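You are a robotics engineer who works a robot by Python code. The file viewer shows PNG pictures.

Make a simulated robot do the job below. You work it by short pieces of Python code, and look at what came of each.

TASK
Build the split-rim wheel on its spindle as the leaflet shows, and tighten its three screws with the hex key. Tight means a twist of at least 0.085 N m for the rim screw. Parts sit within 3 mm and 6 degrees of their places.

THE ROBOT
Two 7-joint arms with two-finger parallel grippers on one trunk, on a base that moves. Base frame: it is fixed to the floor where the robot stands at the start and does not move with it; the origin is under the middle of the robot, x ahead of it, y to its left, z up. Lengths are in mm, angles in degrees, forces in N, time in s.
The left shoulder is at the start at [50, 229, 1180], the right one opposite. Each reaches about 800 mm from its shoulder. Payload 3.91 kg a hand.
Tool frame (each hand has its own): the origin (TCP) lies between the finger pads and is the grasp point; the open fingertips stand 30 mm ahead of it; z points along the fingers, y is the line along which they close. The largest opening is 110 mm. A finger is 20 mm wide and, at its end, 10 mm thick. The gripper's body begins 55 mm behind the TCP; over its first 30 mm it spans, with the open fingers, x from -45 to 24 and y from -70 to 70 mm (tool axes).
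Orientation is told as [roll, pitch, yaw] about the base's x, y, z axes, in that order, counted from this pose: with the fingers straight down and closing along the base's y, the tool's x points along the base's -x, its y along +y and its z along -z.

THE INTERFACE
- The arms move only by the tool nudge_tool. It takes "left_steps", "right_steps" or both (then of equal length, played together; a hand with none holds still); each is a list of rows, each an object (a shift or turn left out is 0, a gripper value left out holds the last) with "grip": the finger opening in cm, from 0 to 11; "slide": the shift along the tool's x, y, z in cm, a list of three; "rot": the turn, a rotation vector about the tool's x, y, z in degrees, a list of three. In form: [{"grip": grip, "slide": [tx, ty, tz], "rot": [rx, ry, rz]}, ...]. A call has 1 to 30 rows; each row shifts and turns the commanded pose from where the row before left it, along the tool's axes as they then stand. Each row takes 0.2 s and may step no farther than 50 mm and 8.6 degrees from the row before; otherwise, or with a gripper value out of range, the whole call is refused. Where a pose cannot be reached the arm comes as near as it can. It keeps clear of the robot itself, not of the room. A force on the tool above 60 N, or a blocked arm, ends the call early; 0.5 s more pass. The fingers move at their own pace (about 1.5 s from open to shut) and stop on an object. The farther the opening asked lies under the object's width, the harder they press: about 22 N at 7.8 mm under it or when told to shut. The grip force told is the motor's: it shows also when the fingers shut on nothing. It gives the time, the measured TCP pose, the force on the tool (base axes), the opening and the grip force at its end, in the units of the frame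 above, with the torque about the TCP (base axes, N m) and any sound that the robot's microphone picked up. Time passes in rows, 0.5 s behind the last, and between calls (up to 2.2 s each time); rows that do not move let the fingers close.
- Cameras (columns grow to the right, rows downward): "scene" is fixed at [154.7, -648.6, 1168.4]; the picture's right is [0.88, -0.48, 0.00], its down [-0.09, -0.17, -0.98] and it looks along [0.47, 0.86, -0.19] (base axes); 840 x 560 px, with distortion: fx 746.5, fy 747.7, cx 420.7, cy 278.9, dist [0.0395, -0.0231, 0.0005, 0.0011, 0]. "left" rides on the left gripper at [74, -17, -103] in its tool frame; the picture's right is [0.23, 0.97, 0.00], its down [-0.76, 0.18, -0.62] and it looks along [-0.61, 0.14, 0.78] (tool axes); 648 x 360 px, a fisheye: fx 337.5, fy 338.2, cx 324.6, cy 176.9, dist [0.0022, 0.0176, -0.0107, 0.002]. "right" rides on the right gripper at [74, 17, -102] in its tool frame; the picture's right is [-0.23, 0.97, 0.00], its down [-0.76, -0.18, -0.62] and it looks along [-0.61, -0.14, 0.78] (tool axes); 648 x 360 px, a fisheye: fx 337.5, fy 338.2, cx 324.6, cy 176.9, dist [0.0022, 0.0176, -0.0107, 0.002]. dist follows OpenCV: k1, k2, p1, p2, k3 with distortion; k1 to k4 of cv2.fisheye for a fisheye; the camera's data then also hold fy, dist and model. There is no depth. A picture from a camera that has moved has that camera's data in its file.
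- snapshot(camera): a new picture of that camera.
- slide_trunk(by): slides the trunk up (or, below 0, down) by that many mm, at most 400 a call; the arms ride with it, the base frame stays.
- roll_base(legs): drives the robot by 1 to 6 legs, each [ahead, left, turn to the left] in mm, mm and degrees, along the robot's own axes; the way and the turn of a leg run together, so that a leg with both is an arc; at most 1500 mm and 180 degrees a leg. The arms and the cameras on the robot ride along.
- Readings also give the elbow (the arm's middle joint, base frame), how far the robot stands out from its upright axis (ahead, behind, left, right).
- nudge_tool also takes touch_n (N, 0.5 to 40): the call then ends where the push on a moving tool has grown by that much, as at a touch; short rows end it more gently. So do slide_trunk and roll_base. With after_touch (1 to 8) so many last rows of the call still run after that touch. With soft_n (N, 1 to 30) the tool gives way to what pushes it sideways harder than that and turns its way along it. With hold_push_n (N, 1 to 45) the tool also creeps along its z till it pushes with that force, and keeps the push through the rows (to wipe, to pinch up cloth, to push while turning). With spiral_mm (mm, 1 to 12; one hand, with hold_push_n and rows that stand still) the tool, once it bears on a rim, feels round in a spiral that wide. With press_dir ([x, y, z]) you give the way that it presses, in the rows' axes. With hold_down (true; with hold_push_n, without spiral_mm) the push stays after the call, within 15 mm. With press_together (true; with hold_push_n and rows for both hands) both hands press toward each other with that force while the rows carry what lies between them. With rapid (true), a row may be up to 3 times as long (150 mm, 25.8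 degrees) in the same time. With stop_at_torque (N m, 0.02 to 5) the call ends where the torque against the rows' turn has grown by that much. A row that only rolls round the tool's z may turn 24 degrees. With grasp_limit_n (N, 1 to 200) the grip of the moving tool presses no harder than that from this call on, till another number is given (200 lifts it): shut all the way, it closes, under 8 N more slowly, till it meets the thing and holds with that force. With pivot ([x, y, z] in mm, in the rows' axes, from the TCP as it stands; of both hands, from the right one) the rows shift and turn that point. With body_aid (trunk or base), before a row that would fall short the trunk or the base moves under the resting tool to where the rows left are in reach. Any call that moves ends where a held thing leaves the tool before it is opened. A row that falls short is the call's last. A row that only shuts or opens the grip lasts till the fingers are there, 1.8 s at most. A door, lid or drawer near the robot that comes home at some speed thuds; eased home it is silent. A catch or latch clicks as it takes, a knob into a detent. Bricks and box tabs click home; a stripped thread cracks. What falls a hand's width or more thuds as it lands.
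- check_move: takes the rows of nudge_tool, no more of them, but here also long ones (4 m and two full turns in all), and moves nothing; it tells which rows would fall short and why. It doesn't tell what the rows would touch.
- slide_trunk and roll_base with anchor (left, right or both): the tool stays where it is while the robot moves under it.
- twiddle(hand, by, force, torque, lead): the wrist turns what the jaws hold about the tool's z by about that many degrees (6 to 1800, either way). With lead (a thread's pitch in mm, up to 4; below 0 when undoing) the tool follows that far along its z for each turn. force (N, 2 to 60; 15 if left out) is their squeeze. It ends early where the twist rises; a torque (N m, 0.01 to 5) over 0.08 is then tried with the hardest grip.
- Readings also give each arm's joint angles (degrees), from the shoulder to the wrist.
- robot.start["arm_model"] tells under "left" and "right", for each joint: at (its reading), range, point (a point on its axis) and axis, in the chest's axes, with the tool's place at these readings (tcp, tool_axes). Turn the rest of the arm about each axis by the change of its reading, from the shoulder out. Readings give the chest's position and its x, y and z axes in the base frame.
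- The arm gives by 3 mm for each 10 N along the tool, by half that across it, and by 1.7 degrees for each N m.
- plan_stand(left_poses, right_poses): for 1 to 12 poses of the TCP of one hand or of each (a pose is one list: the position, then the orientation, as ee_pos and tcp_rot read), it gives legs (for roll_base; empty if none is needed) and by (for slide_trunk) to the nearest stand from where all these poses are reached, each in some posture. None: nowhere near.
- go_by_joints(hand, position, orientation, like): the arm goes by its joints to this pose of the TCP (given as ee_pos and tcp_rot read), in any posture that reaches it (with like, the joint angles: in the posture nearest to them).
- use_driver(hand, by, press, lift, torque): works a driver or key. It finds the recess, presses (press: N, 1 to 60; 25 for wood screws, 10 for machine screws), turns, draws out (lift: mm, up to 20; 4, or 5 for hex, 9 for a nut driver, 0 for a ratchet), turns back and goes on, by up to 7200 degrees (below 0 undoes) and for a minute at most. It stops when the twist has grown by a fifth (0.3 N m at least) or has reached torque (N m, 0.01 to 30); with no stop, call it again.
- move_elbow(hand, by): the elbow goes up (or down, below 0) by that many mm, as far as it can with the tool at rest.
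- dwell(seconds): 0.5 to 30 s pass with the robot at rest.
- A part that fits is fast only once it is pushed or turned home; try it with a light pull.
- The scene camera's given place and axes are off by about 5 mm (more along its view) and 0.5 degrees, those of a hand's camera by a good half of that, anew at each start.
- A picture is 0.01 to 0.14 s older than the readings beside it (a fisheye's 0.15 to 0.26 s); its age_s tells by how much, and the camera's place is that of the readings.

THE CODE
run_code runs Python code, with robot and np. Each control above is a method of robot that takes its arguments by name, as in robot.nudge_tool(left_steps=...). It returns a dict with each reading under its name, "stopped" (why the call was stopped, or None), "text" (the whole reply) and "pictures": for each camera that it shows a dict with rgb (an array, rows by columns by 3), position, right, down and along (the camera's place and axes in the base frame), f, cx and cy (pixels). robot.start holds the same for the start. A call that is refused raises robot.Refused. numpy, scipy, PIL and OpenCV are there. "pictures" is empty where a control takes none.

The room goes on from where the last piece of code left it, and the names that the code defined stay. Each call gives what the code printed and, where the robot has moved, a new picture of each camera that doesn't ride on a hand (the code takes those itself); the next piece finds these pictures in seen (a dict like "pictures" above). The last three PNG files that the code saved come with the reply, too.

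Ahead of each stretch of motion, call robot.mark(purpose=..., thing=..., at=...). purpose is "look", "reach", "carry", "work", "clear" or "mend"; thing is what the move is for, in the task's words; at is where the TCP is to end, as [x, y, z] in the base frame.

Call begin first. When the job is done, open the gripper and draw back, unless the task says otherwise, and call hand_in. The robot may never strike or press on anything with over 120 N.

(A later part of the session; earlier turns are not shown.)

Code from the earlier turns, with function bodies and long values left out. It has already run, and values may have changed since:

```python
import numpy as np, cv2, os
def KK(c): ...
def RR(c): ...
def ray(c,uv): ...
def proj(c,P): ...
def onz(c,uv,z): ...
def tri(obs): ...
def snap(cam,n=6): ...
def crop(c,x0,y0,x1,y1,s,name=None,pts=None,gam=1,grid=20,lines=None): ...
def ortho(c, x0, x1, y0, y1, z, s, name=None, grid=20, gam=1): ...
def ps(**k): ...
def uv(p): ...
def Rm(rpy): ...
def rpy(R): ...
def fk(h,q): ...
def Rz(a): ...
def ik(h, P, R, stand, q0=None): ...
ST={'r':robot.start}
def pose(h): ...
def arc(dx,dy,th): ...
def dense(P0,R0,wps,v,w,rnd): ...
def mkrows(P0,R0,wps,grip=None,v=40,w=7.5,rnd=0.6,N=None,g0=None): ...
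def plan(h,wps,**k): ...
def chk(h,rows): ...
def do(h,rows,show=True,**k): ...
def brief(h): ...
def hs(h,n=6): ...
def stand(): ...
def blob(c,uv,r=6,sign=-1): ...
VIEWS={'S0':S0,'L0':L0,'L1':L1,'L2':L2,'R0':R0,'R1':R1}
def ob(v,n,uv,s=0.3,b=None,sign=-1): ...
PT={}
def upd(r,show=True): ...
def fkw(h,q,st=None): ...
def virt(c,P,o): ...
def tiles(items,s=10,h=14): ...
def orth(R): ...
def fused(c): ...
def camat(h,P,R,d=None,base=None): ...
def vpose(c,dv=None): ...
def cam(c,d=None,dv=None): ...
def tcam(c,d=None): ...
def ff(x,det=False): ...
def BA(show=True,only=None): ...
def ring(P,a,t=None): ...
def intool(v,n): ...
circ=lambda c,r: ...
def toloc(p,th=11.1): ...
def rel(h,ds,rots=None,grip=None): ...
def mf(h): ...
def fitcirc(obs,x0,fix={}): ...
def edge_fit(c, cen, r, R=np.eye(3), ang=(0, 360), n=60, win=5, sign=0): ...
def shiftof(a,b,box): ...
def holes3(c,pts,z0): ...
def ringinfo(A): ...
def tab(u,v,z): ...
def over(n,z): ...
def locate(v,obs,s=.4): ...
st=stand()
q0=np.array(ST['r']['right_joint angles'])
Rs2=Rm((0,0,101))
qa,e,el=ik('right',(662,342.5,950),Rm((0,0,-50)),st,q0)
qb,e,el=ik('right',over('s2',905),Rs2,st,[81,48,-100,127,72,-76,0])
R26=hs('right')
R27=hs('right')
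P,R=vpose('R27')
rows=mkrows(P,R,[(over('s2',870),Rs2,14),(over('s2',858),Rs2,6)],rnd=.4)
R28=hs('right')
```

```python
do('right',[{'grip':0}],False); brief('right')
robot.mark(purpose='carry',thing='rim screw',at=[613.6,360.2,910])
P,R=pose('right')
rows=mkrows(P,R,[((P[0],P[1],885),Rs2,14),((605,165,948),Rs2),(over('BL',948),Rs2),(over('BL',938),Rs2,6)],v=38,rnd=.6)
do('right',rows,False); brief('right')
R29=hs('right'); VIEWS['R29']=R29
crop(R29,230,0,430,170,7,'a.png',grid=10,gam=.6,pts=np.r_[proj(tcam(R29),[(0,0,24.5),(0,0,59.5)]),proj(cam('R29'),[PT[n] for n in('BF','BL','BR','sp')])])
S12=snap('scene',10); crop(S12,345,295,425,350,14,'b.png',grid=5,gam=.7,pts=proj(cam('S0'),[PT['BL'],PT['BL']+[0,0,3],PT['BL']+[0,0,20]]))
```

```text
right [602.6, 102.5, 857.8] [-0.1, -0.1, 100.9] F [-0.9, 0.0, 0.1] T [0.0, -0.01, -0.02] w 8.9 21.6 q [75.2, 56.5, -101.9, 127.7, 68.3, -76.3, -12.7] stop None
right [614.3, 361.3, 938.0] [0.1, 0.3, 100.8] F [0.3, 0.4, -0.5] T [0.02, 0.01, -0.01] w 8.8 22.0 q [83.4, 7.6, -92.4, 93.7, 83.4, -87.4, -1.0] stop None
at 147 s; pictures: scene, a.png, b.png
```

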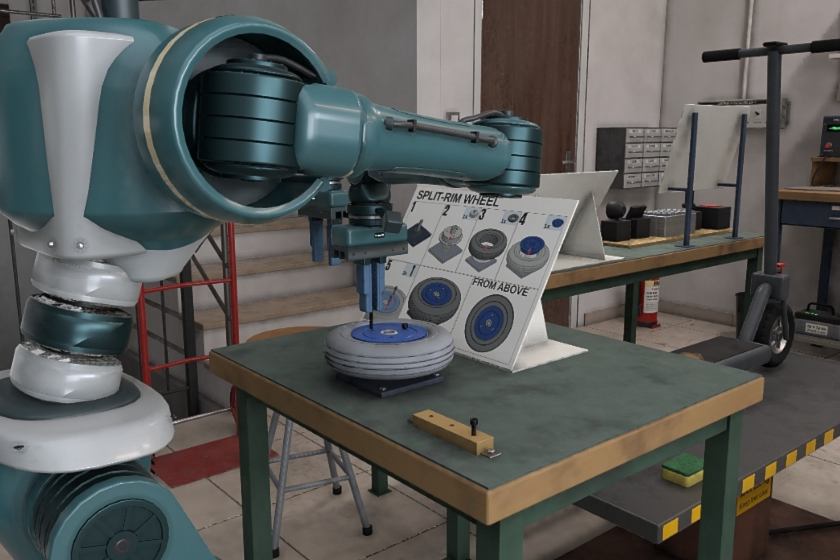

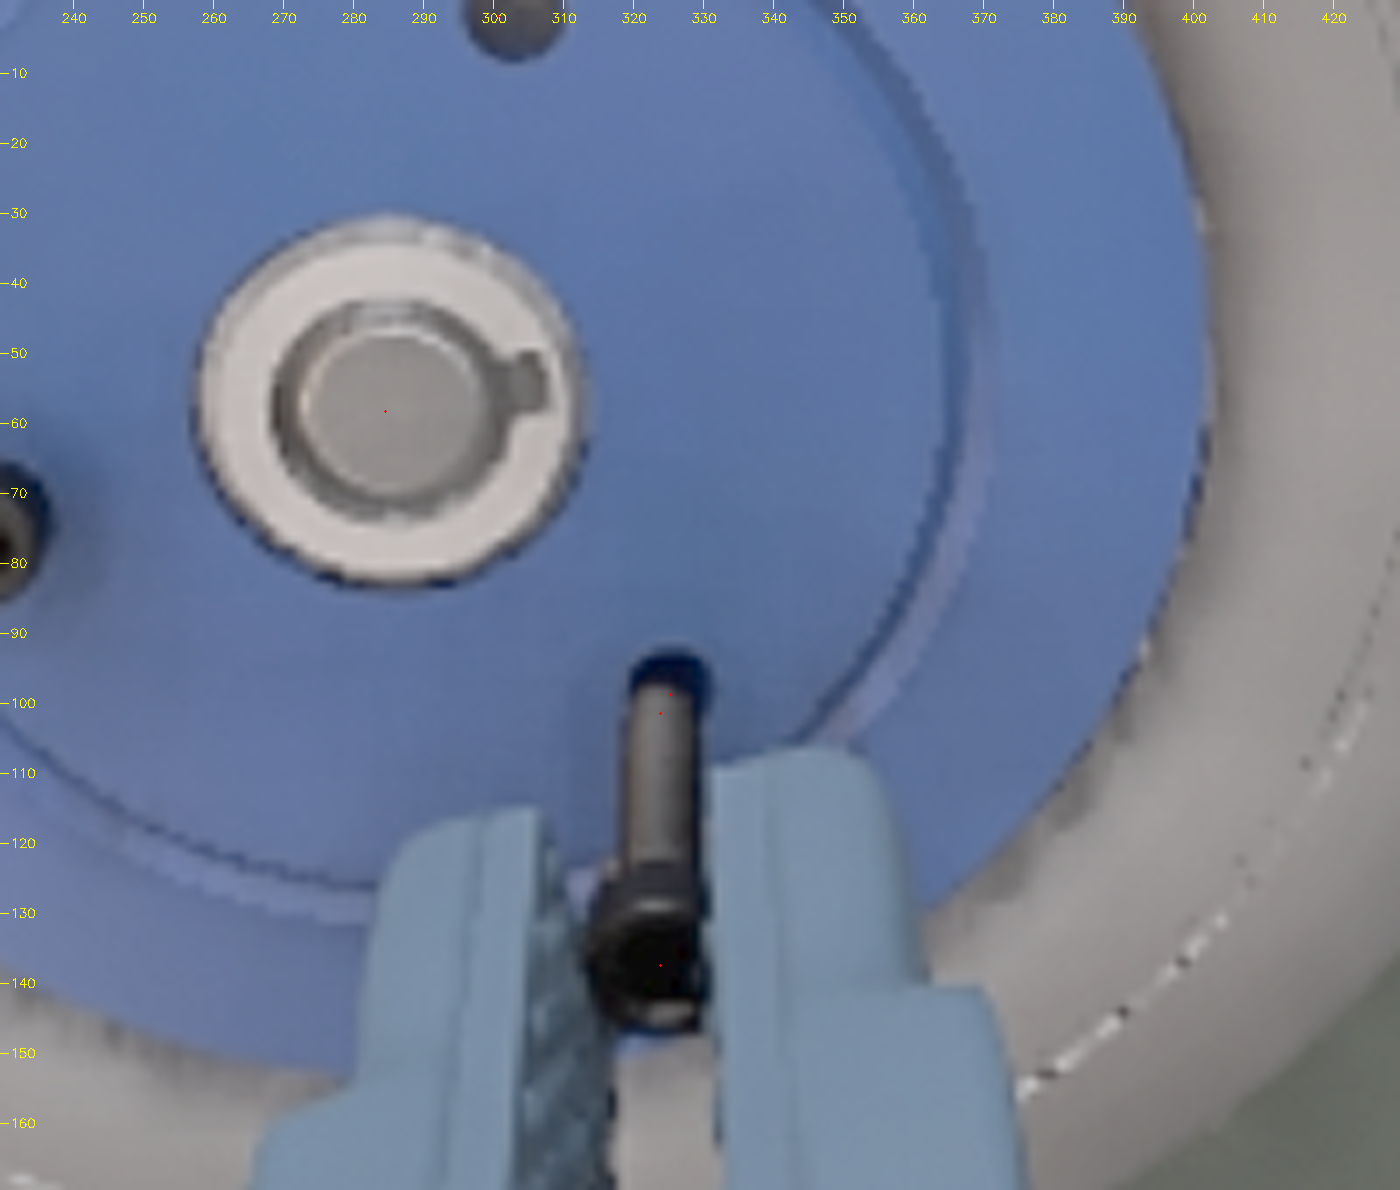

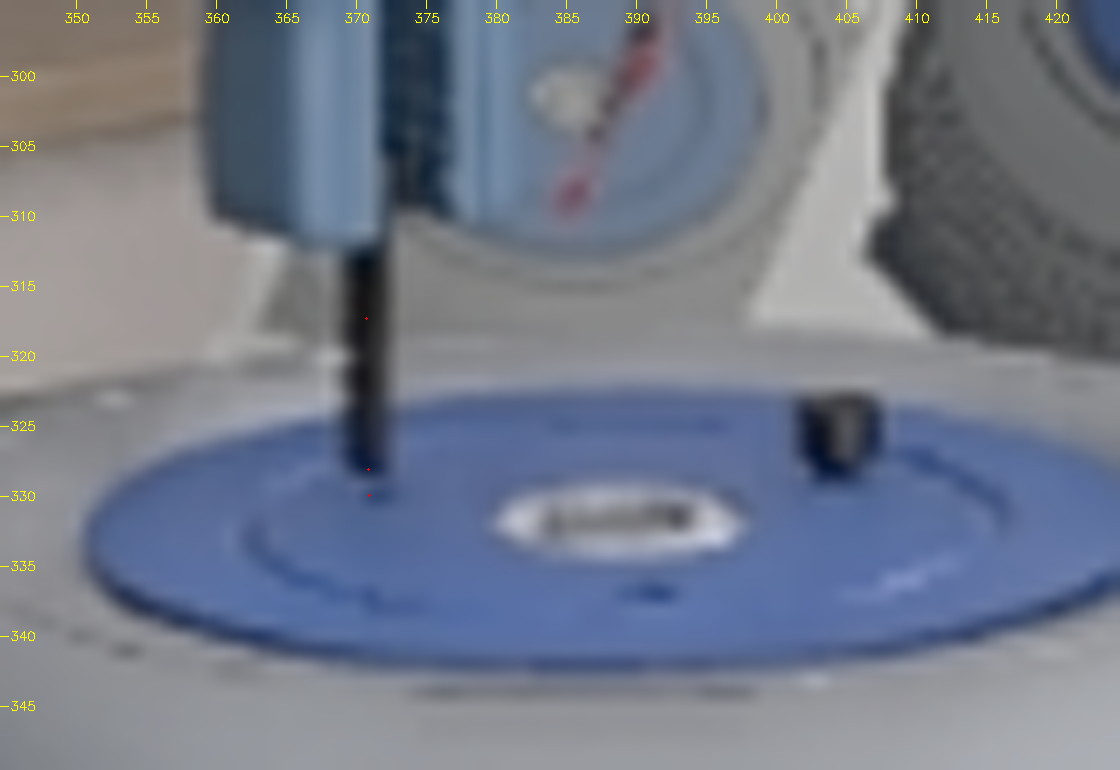

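```python
P,R=locate('R29',{'BL':(325.3,97.7),'BR':(303,1.5),'sp':(285.3,58.3)})
TIP=onz(tcam(R29),[(323.8,101.3)],59.5)[0]; e=P+R@TIP-PT['BL']; print(TIP,'tip-hole',e)
k=-0.7*e; k[2]=-1
do('right',rel('right',[k,(0,0,-2),(0,0,-3)]+[(0,0,-4)]*4+[(0,0,-2)]*5),False,touch_n=3); brief('right'); mf('right')
R30=hs('right'); VIEWS['R30']=R30
pr=proj(cam('R30'),[PT[n] for n in('BR','sp')])
P,R=locate('R30',{'BR':blob(R30,pr[0],10),'sp':blob(R30,pr[1],16,sign=1)})
print('tip-hole',P+R@TIP-PT['BL'],'hole in tool',R.T@(PT['BL']-P))
crop(R30,230,0,430,170,6,'a.png',grid=10,gam=.6,pts=np.r_[proj(tcam(R30),[(0,0,24.5)]),proj(cam('R30'),[PT[n] for n in('BF','BL','BR','sp')])])
```

```text
R29 delta [ 0.42 -0.02  0.65 -0.    0.    0.12] res [ 0.8  0.4 -1.   0.1  0.3 -0.5]
[ 8.38349250e-02 -4.09560921e-02  5.95000000e+01] tip-hole [1.20119509 0.49327325 2.68811265]
right [614.1, 359.9, 909.9] [0.0, 0.3, 100.8] F [0.1, 0.6, -0.5] T [0.02, -0.01, -0.03] w 8.8 22.0 q [81.3, 7.5, -95.1, 92.9, 81.2, -84.4, -1.1] stop stopped in row 11 (right hand): the force on the tool changed by as much as was asked; the commanded pose now lies on the row's line, as far along as the tool got
mean None ["right joints allow a turn about the tool's z of: [180.0, -170.0]", "stopped in row 11 (right hand): the force on the tool changed by as much as was asked; the commanded pose now lies on the row's line, as far along as the tool got"]
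R30 delta [-0.94 -0.32  0.62  0.    0.01  0.14] res [-1.1 -0.7  1.3  0.8]
tip-hole [ -0.30024894  -0.31400743 -24.74178243] hole in tool [-0.06252236 -0.36202528 34.75691931]
at 150 s; pictures: scene, a.png
```

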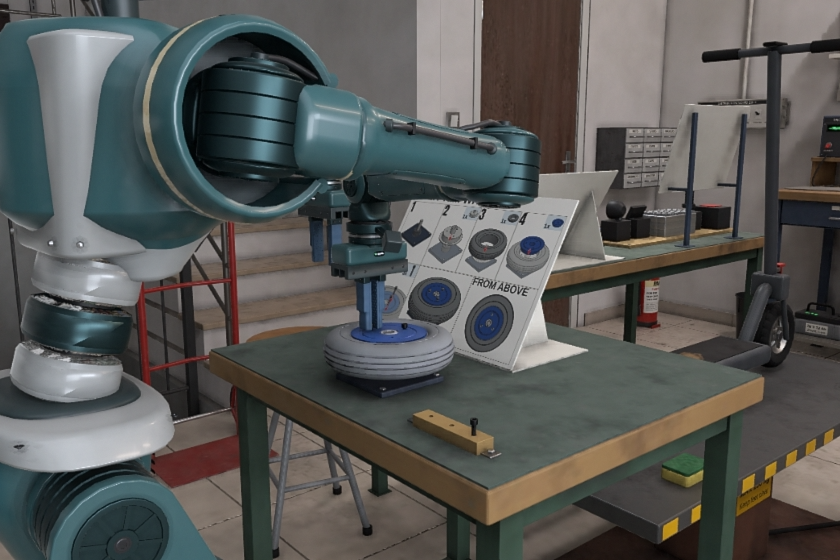

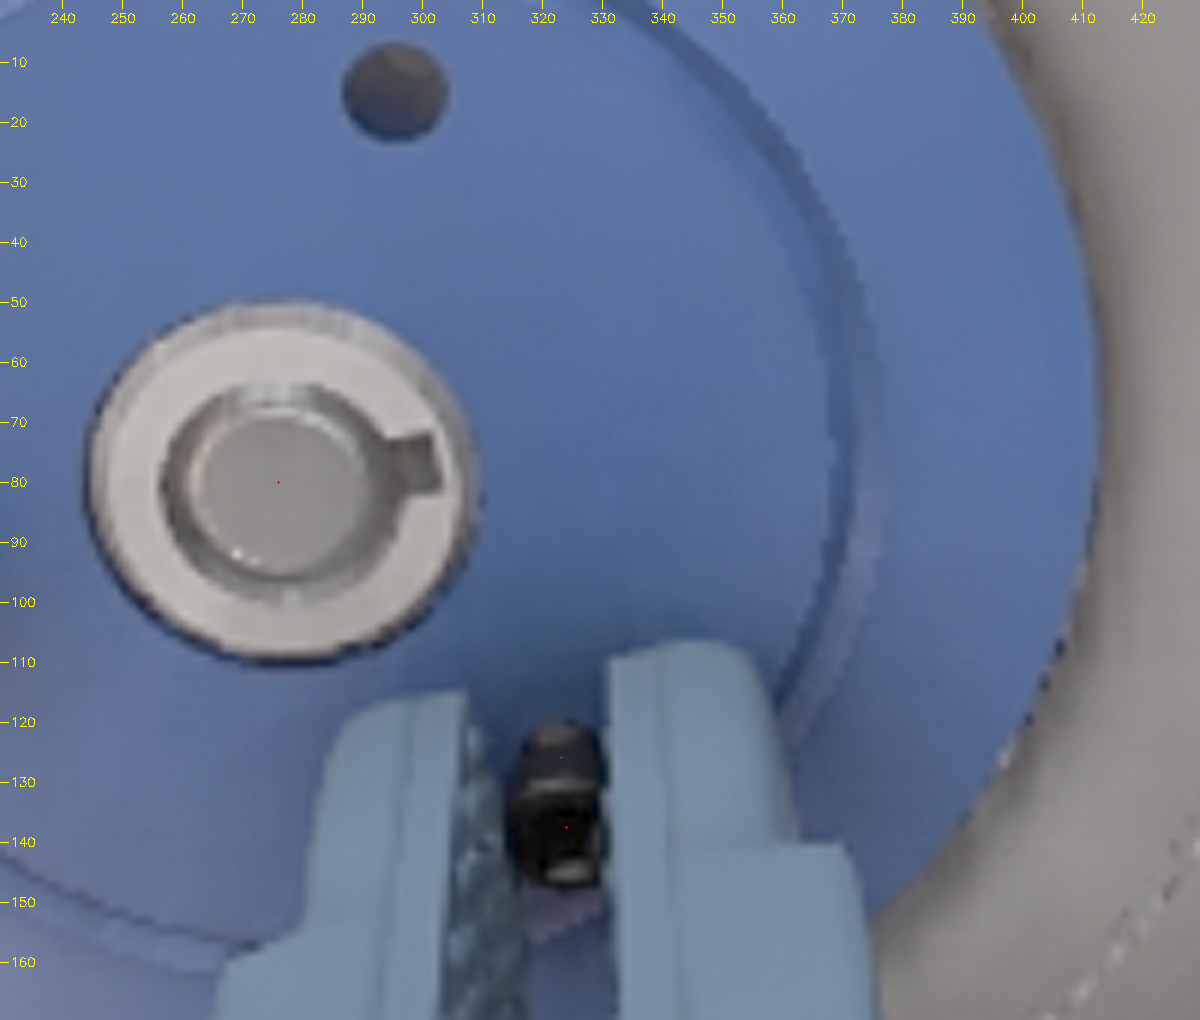

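```python
robot.mark(purpose='work',thing='rim screw',at=[613.6,360.2,908])
r=upd(robot.twiddle(hand='right',by=900,lead=0.8),False); brief('right'); print(r['clock'],r['right_elbow'],r['text'].split('\n')[-3:])
R31=hs('right'); VIEWS['R31']=R31
crop(R31,230,0,430,170,6,'a.png',grid=10,gam=.6)
```

```text
right [613.2, 360.4, 907.4] [-0.2, 0.7, 99.9] F [0.2, -0.5, 0.0] T [0.01, 0.0, 0.0] w 17.3 0.0 q [65.0, 6.2, -77.6, 92.7, 65.0, -100.4, -4.8] stop None
200.9 [619.7, 62.7, 1055.9] ['chest axes: [[0.9721, 0.2348, 0.0], [-0.2348, 0.9721, 0.0], [0.0, 0.0, 1.0]]', 'fingers rolled: 900.0', 'strokes: 7']
at 201 s; pictures: scene, a.png
```

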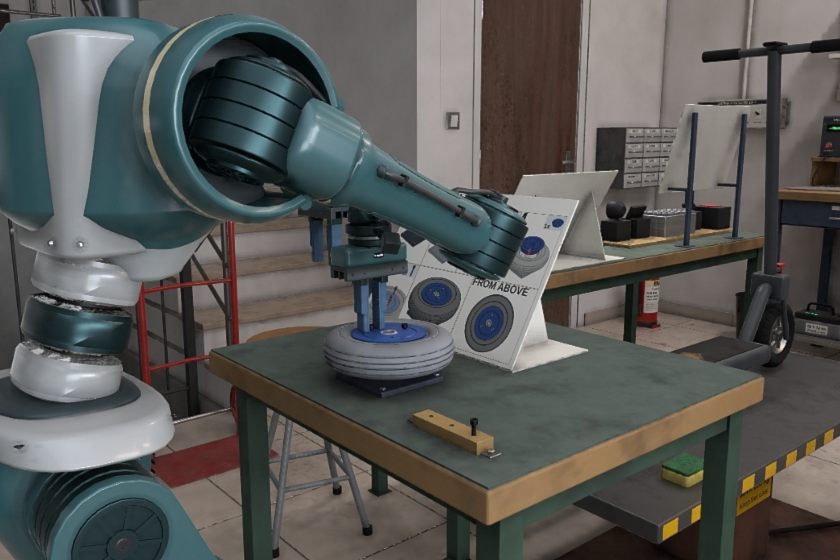

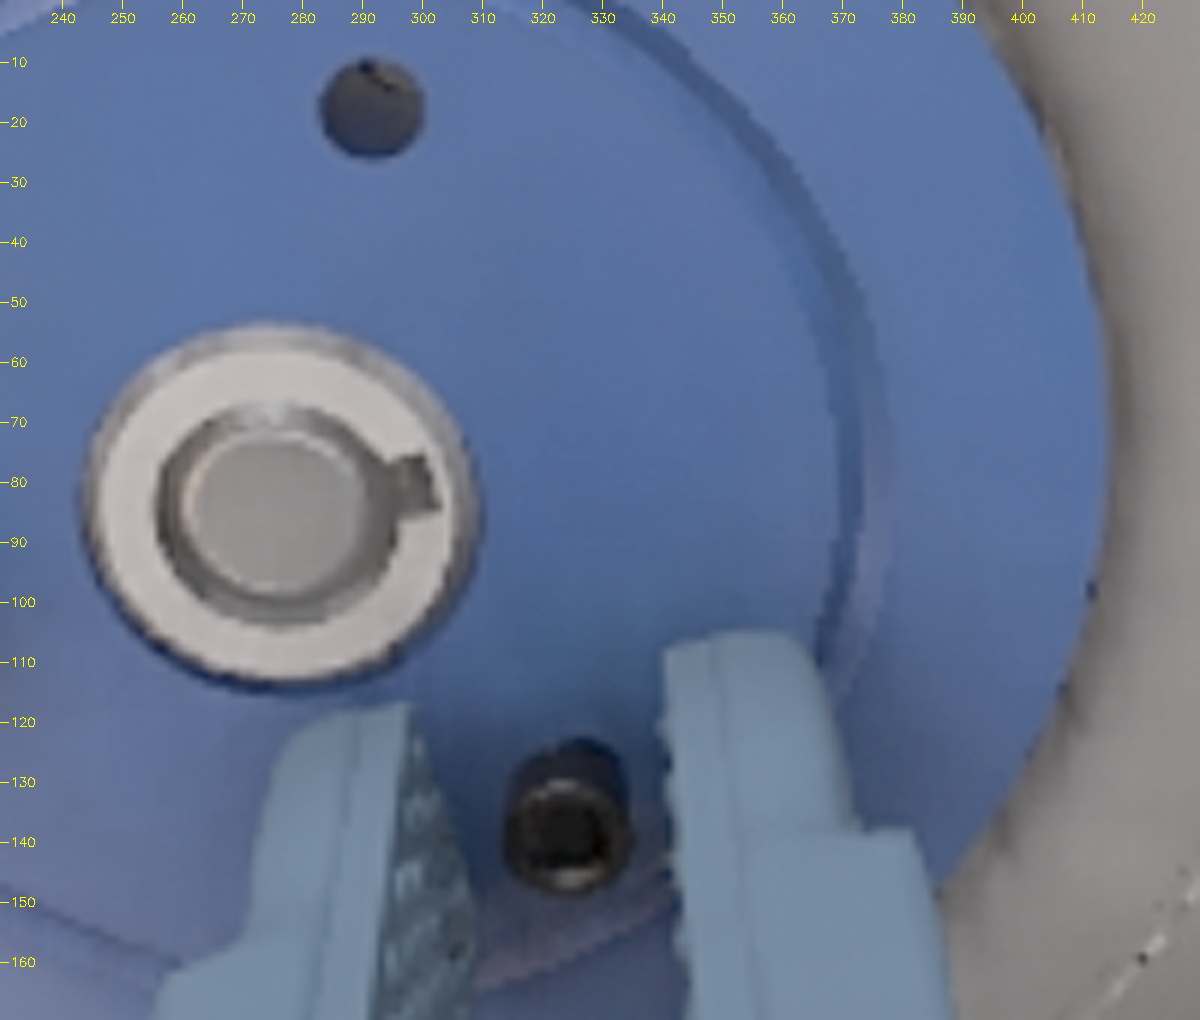

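```python
robot.mark(purpose='clear',thing='rim screw',at=[613,355,950])
do('right',plan('right',[((613.2,360.4,925),(0,0,100),16),((613,345,950),(0,0,101))],rnd=.4,grip=2.0),False); brief('right')
R32=hs('right'); VIEWS['R32']=R32
robot.mark(purpose='reach',thing='rim screw',at=[611,63.2,858])
upd(robot.go_by_joints(hand='right',position=[611,63.2,895],orientation=[0,0,101],like=[82,66,-101,131,75,-78,-19]),False); brief('right'); print(ST['r']['right_elbow'])
R33=hs('right'); VIEWS['R33']=R33
crop(R32,180,0,430,170,5,'a.png',grid=10,gam=.6,pts=proj(cam('R32'),[PT[n]+[0,0,z] for z in(0,5,8.6,11) for n in('BF','BL')]+[PT['BR'],PT['sp']]))
crop(R33,230,0,430,190,6,'b.png',grid=10,gam=.6,pts=proj(cam('R33'),[PT[n] for n in('s3','f1','f2','f3')]))
```

```text
right [614.3, 345.3, 951.1] [-0.1, -0.2, 101.0] F [-0.2, 0.6, 0.0] T [-0.01, -0.01, 0.01] w 20.1 0.1 q [71.8, 9.5, -77.7, 97.6, 73.0, -100.9, -2.9] stop None
right [611.1, 63.9, 895.0] [0.0, 0.1, 101.1] F [-0.8, -0.6, 0.0] T [0.0, -0.02, -0.02] w 20.1 0.1 q [77.2, 65.7, -98.2, 130.7, 72.6, -78.8, -20.4] stop None
[543.0, -221.2, 1150.0]
at 205 s; pictures: scene, a.png, b.png
```

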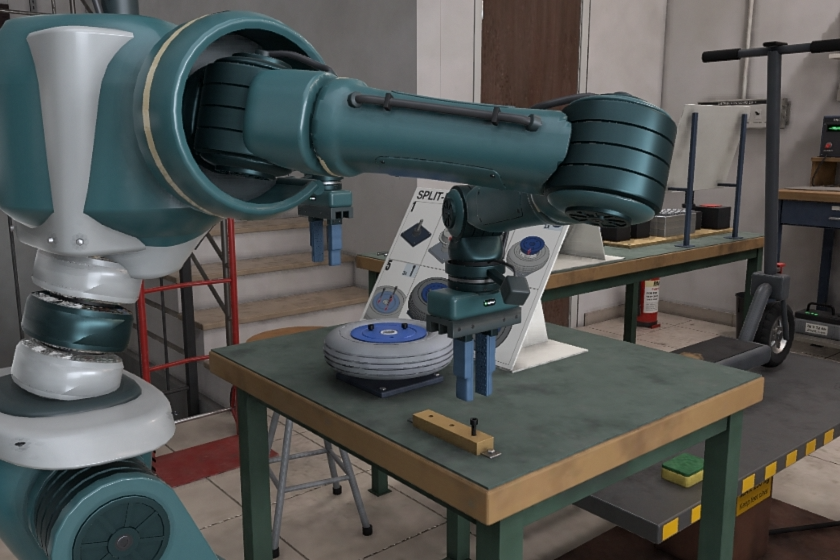

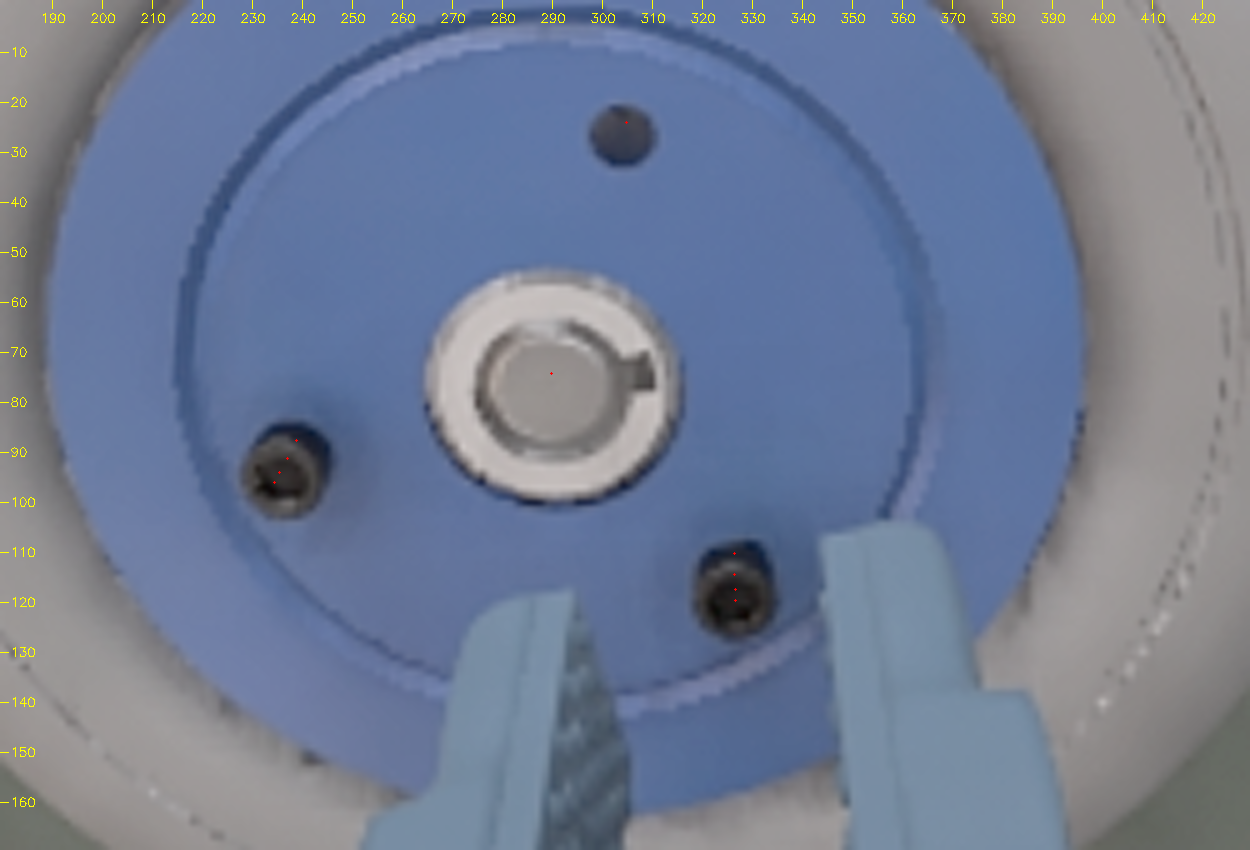

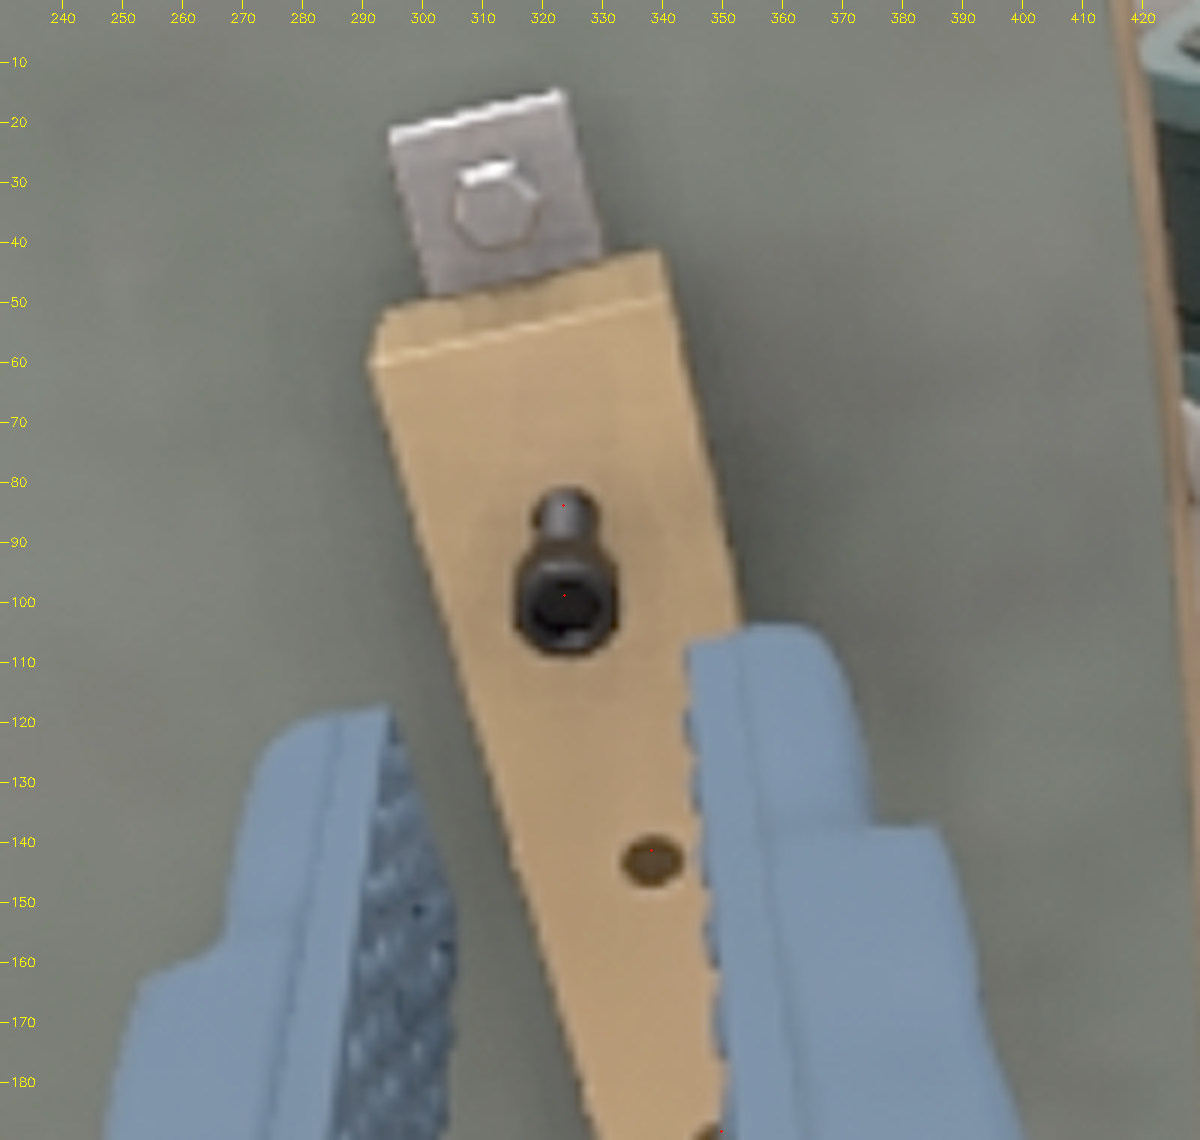

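```python
P,R=locate('R32',{'sp':(289.7,76.7),'BR':blob(R32,(304,26.7),9)}); BRn=onz(cam('R32'),[blob(R32,(304,26.7),9)],PT['BR'][2])[0]; print(BRn,PT['BR'])
P,R=locate('R33',{'s3':(324,100.7),'f2':blob(R33,(338.3,143),7),'f3':(323.7,85.5)}); print(P)
rows=mkrows(P,R,[(over('s3',870),Rs2,14),(over('s3',858),Rs2,6)],rnd=.4)
do('right',rows+[{'grip':0}],False); brief('right')
R34=hs('right'); VIEWS['R34']=R34
crop(R34,270,80,390,190,6,'c.png',grid=10,gam=.6,pts=proj(tcam(R34),[(0,0,24.5),(0,0,44)]))
if 8<ST['r']['right_grip_width']<10:
    robot.mark(purpose='carry',thing='rim screw',at=[622.9,309.1,910])
    P,R=pose('right')
    rows=mkrows(P,R,[((P[0],P[1],885),Rs2,14),((614,130,948),Rs2),(over('BR',948),Rs2),(over('BR',938),Rs2,6)],v=38,rnd=.6)
    do('right',rows,False); brief('right')
    R35=hs('right'); VIEWS['R35']=R35
    crop(R35,230,40,430,190,7,'a.png',grid=10,gam=.6,pts=np.r_[proj(tcam(R35),[(0,0,24.5),(0,0,59.5)]),proj(cam('R35'),[PT[n] for n in('BF','BL','BR','sp')])])
    S13=snap('scene',10); crop(S13,345,295,425,350,14,'b.png',grid=5,gam=.7,pts=proj(cam('S0'),[PT['BR'],PT['BR']+[0,0,3],PT['BR']+[0,0,20]]))
```

```text
R32 delta [-0.25 -1.34 -0.31 -0.03  0.01 -0.03] res [-0.2 -0.   0.2 -0.1]
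[623.06126191 309.17710524 875.51760564] [622.94190269 309.10774028 875.51760564]
R33 delta [ 0.17 -0.8  -0.6  -0.04 -0.    0.01] res [-0.1  0.   0.1 -0.2  0.   0.1]
[611.07031484  63.4549837  894.05504928]
right [609.9, 62.0, 858.2] [0.1, -0.4, 101.2] F [0.6, 0.0, -0.7] T [-0.01, 0.01, -0.01] w 9.1 21.9 q [72.5, 64.7, -100.3, 127.8, 67.6, -74.1, -20.6] stop None
right [625.7, 310.9, 936.2] [-0.2, 0.2, 100.6] F [-0.1, -0.7, -0.7] T [0.02, 0.0, 0.02] w 9.1 21.8 q [83.2, 17.0, -92.2, 102.0, 82.7, -87.5, -1.7] stop None
at 210 s; pictures: scene, c.png, a.png, b.png
```

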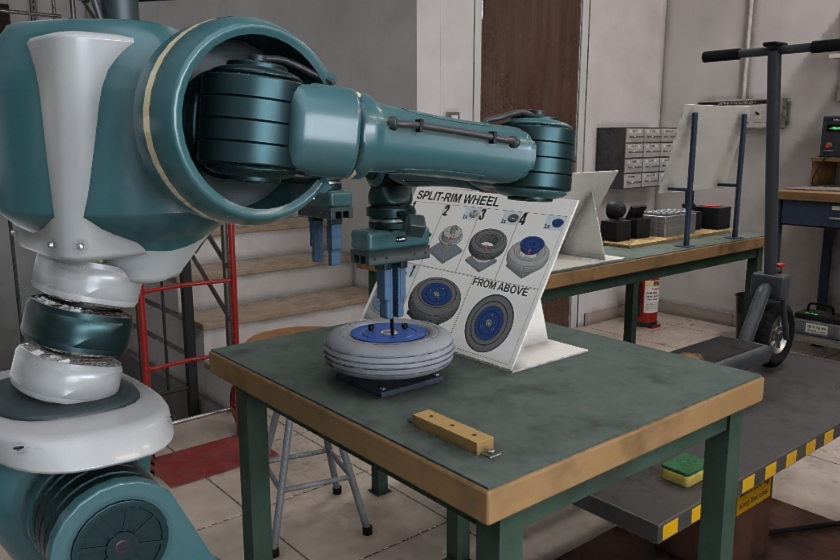

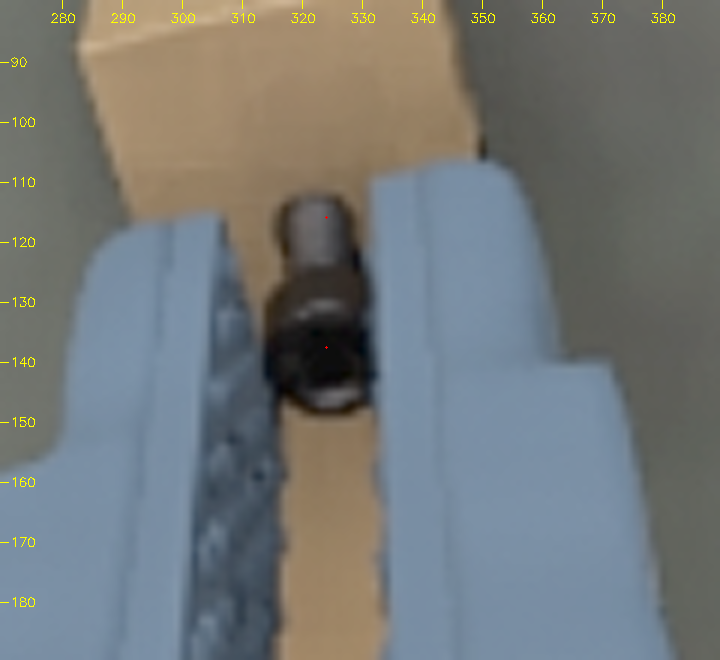

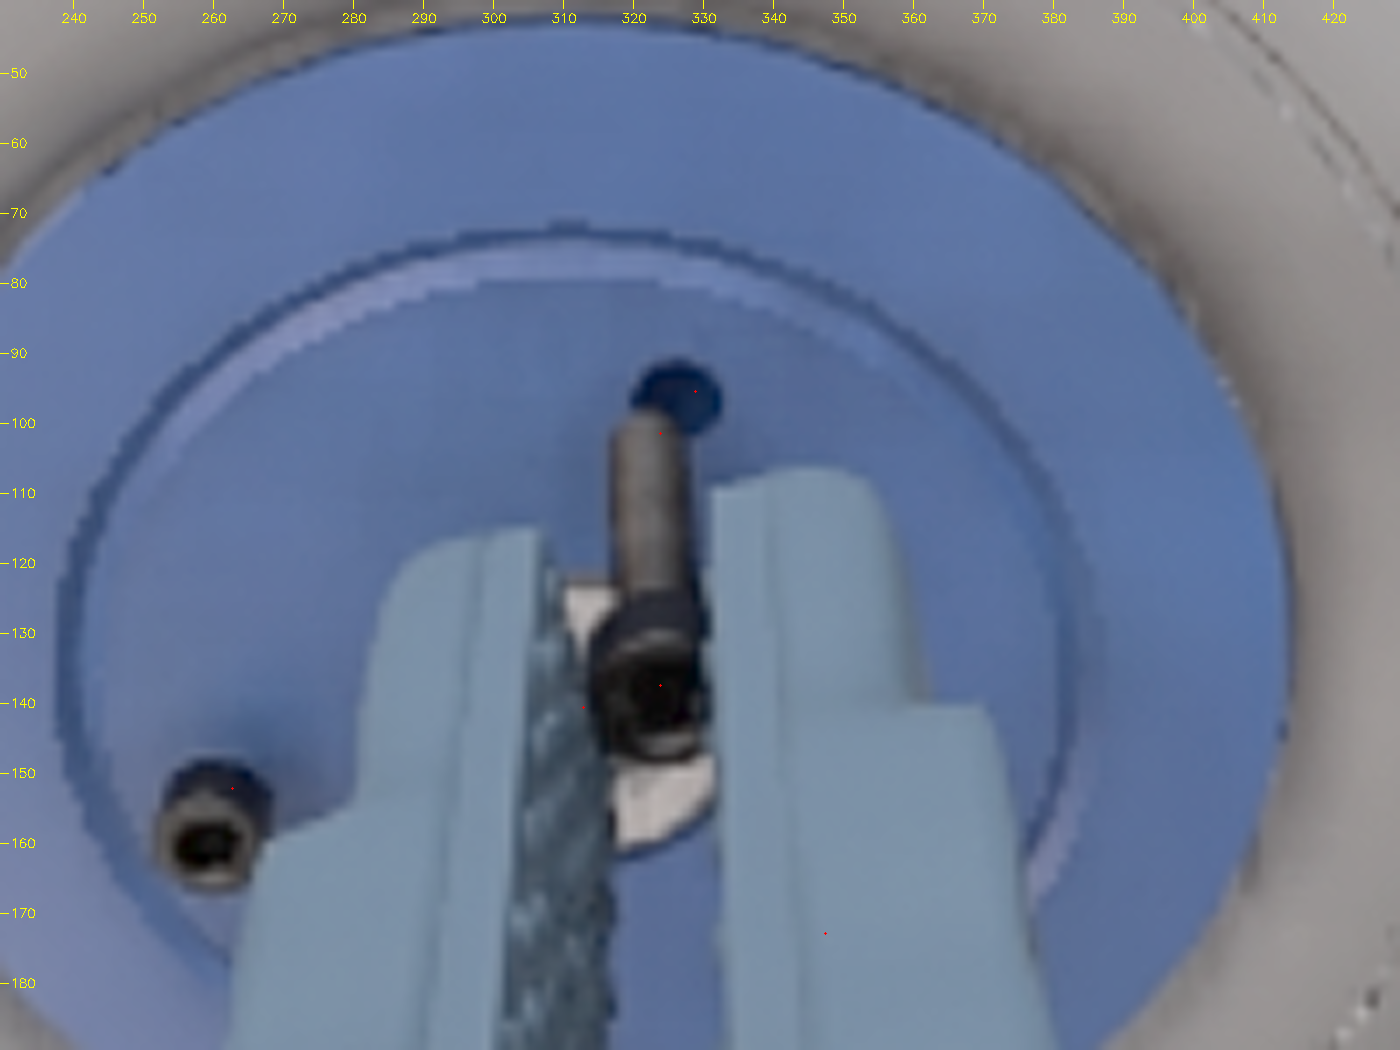

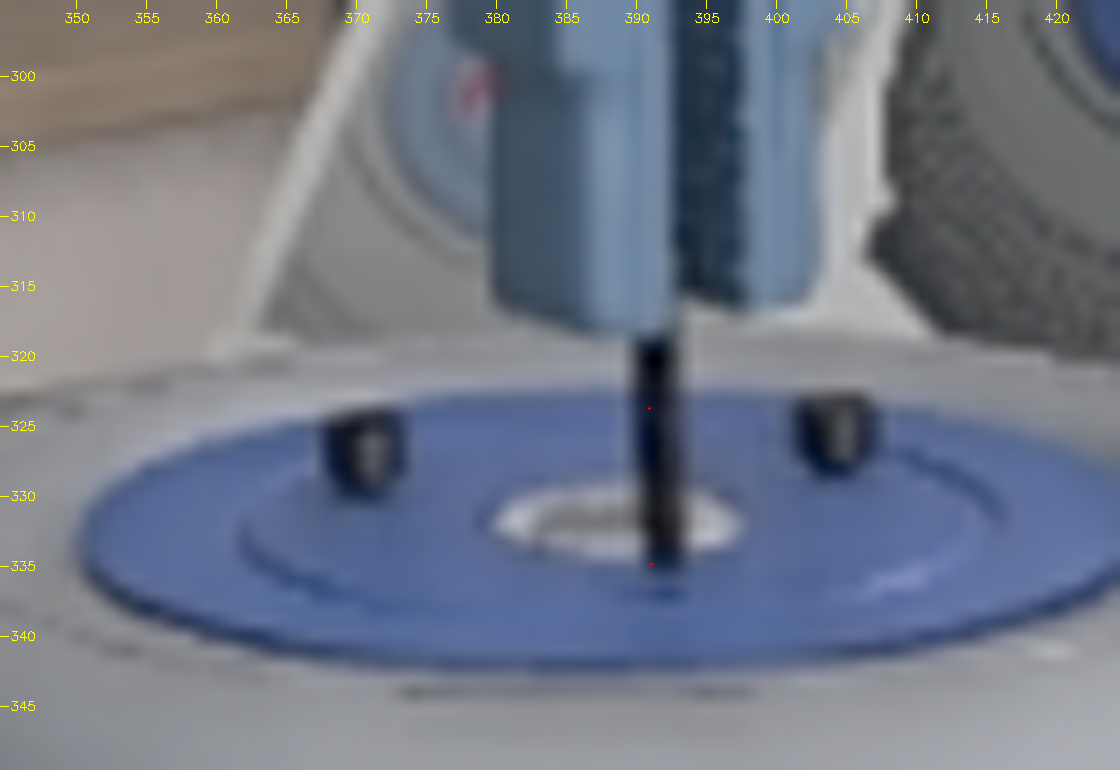

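```python
PT['TF']=PT['BF']+[0,0,8.8]
P,R=locate('R35',{'BR':(326.2,96.4),'TF':(259.3,160)})
TIP=onz(tcam(R35),[(322.3,102)],59)[0]; e=P+R@TIP-PT['BR']; print(TIP,'tip-hole',e)
k=-0.8*e; k[2]=-.3
do('right',rel('right',[k]),False); brief('right')
R36=hs('right'); VIEWS['R36']=R36
w=shiftof(R35,R36,(230,50,285,110)); print(w)
P,R=locate('R36',{'BR':np.array((326.2,96.4))+w,'TF':np.array((259.3,160))+shiftof(R35,R36,(245,142,264,170))}); e=P+R@TIP-PT['BR']; print('tip-hole',e)
crop(R36,280,70,380,160,10,'a.png',grid=10,gam=.6,pts=np.r_[proj(tcam(R35),[TIP]),proj(cam('R36'),[PT['BR']])])
```

```text
R35 delta [-1.18 -0.76  1.4   0.02 -0.02  0.02] res [ 0.5 -0.7 -0.4  0.8]
[ 0.10444585 -0.82952204 59.        ] tip-hole [2.37515873 2.0881652  3.03975181]
right [622.4, 309.3, 936.8] [-0.2, 0.2, 100.5] F [-1.0, 0.3, -0.7] T [0.0, 0.0, 0.0] w 9.1 22.2 q [83.2, 17.4, -92.2, 102.8, 82.6, -87.5, -1.2] stop None
[-0.7738972  2.1737294]
R36 delta [ 0.63  0.11  1.96  0.04 -0.07  0.03] res [ 0.3 -0.6 -0.4  0.8]
tip-hole [1.79339627 0.5592673  3.55579675]
at 211 s; pictures: scene, a.png
```

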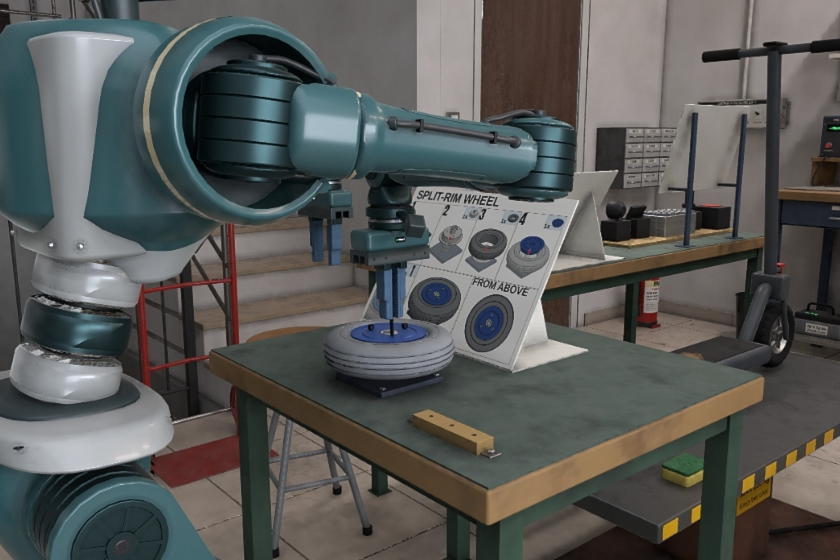

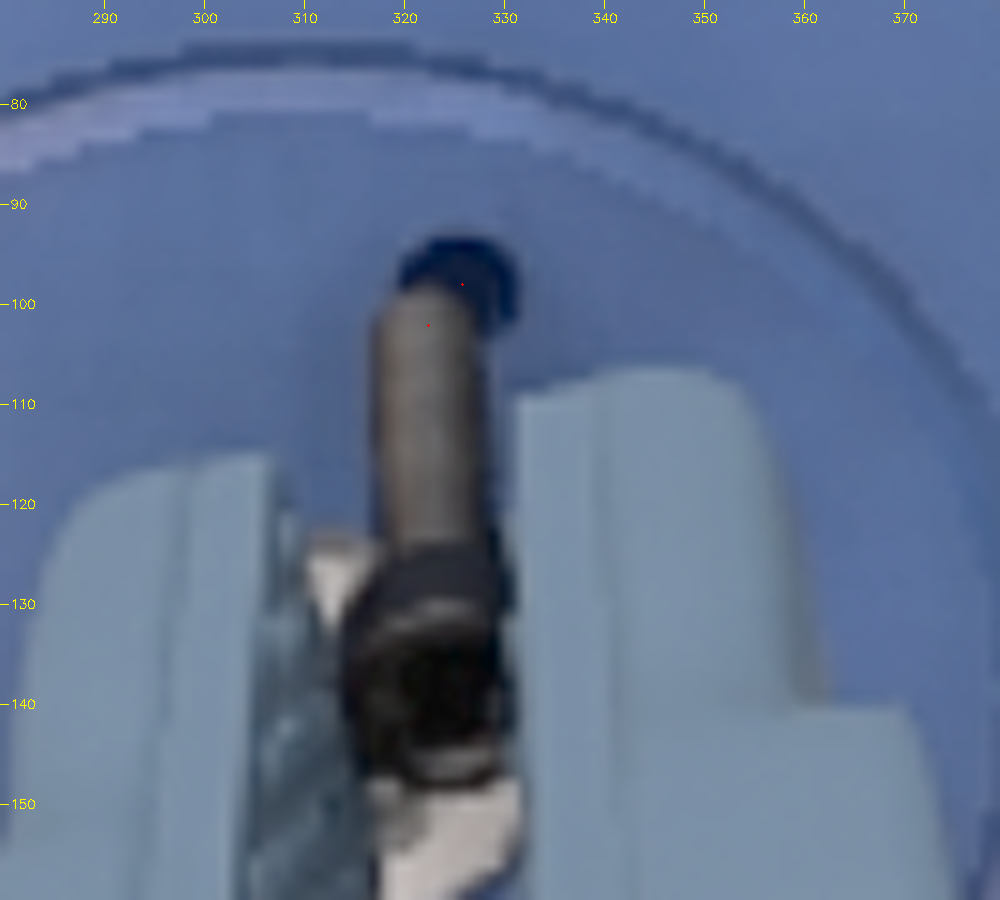

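```python
do('right',rel('right',[(-1.5,-.6,-1)]),False); brief('right')
R37=hs('right'); VIEWS['R37']=R37
w=shiftof(R35,R37,(230,50,285,110)); print(w)
P,R=locate('R37',{'BR':np.array((326.2,96.4))+w,'TF':np.array((259.3,160))+shiftof(R35,R37,(243,142,262,172))}); e=P+R@TIP-PT['BR']; print('tip-hole',e)
crop(R37,280,70,380,160,8,'a.png',grid=10,gam=.6,pts=np.r_[proj(tcam(R35),[TIP]),proj(cam('R37'),[PT['BR']])])
if np.hypot(*e[:2])<.9:
    k=-.6*e; k[2]=-1
    do('right',rel('right',[k,(0,0,-2),(0,0,-3)]+[(0,0,-4)]*4+[(0,0,-2)]*4),False,touch_n=3); brief('right'); mf('right')
    R38=hs('right'); VIEWS['R38']=R38
    crop(R38,230,40,430,190,6,'b.png',grid=10,gam=.6,pts=np.r_[proj(tcam(R38),[(0,0,24.5)]),proj(cam('R38'),[PT[n] for n in('BR','TF','sp')])])
```

```text
right [622.1, 308.4, 936.5] [-0.2, 0.2, 100.6] F [1.2, -0.1, -0.2] T [0.02, 0.01, -0.04] w 9.1 21.6 q [83.2, 17.5, -92.2, 103.0, 82.6, -87.6, -1.2] stop None
[-2.0167413  5.1459627]
R37 delta [ 0.57 -0.95  1.34  0.01 -0.06  0.02] res [ 0.3 -0.7 -0.4  0.8]
tip-hole [ 1.06507644 -0.97851602  3.35741463]
at 211 s; pictures: scene, a.png
```

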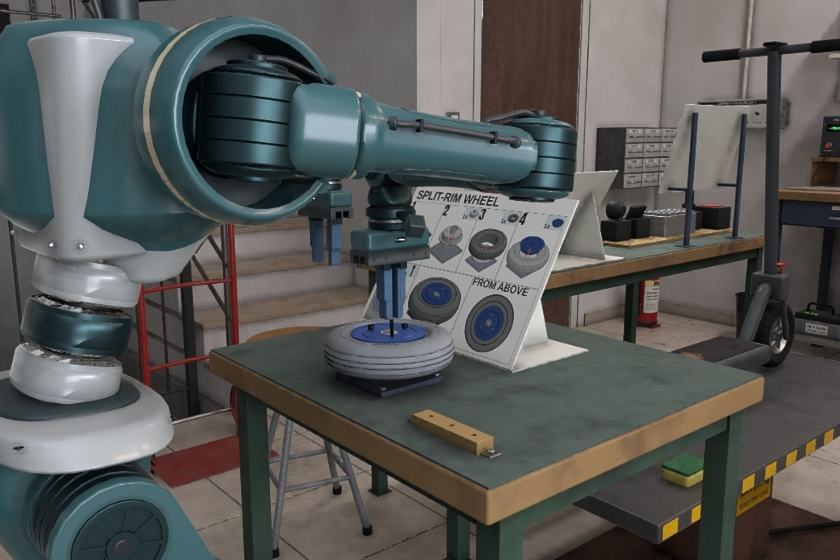

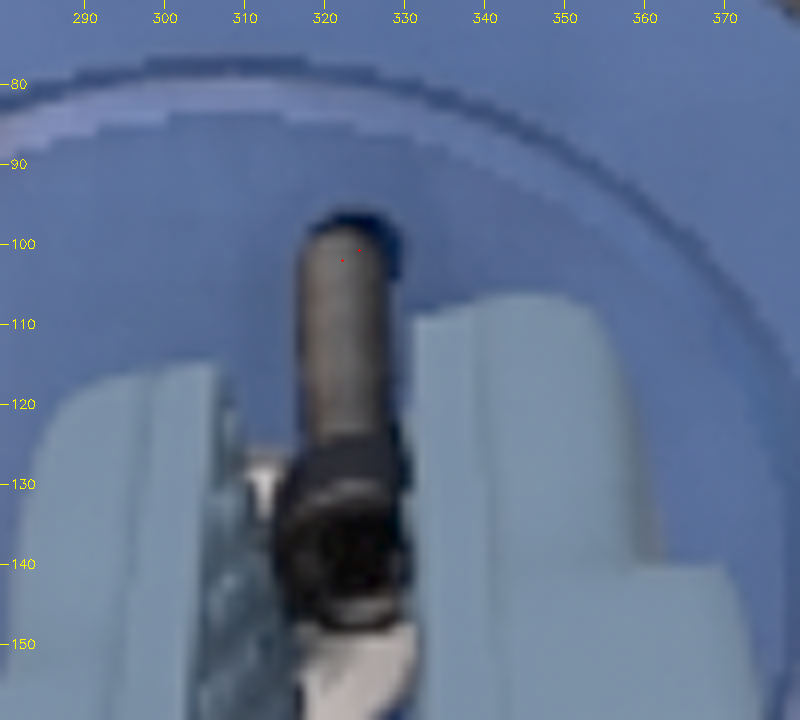

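```python
do('right',rel('right',[(-.1,.6,-1),(0,0,-1.5),(0,0,-2),(.2,.1,-3)]+[(.1,0,-4)]*4+[(0,0,-2)]*4),False,touch_n=3); brief('right'); mf('right')
R38=hs('right'); VIEWS['R38']=R38
crop(R38,230,40,430,210,6,'b.png',grid=10,gam=.6,pts=np.r_[proj(tcam(R38),[(0,0,24.5)]),proj(cam('R38'),[PT[n] for n in('BR','TF','sp')])])
```

```text
right [622.1, 308.8, 909.9] [-0.1, 0.2, 100.6] F [0.1, -0.2, 0.8] T [-0.03, 0.03, 0.04] w 9.0 22.3 q [80.6, 17.2, -94.1, 101.7, 79.7, -85.5, -1.6] stop stopped in row 11 (right hand): the force on the tool changed by as much as was asked; the commanded pose now lies on the row's line, as far along as the tool got
mean None ["right joints allow a turn about the tool's z of: [180.0, -170.0]", "stopped in row 11 (right hand): the force on the tool changed by as much as was asked; the commanded pose now lies on the row's line, as far along as the tool got"]
at 214 s; pictures: scene, b.png
```

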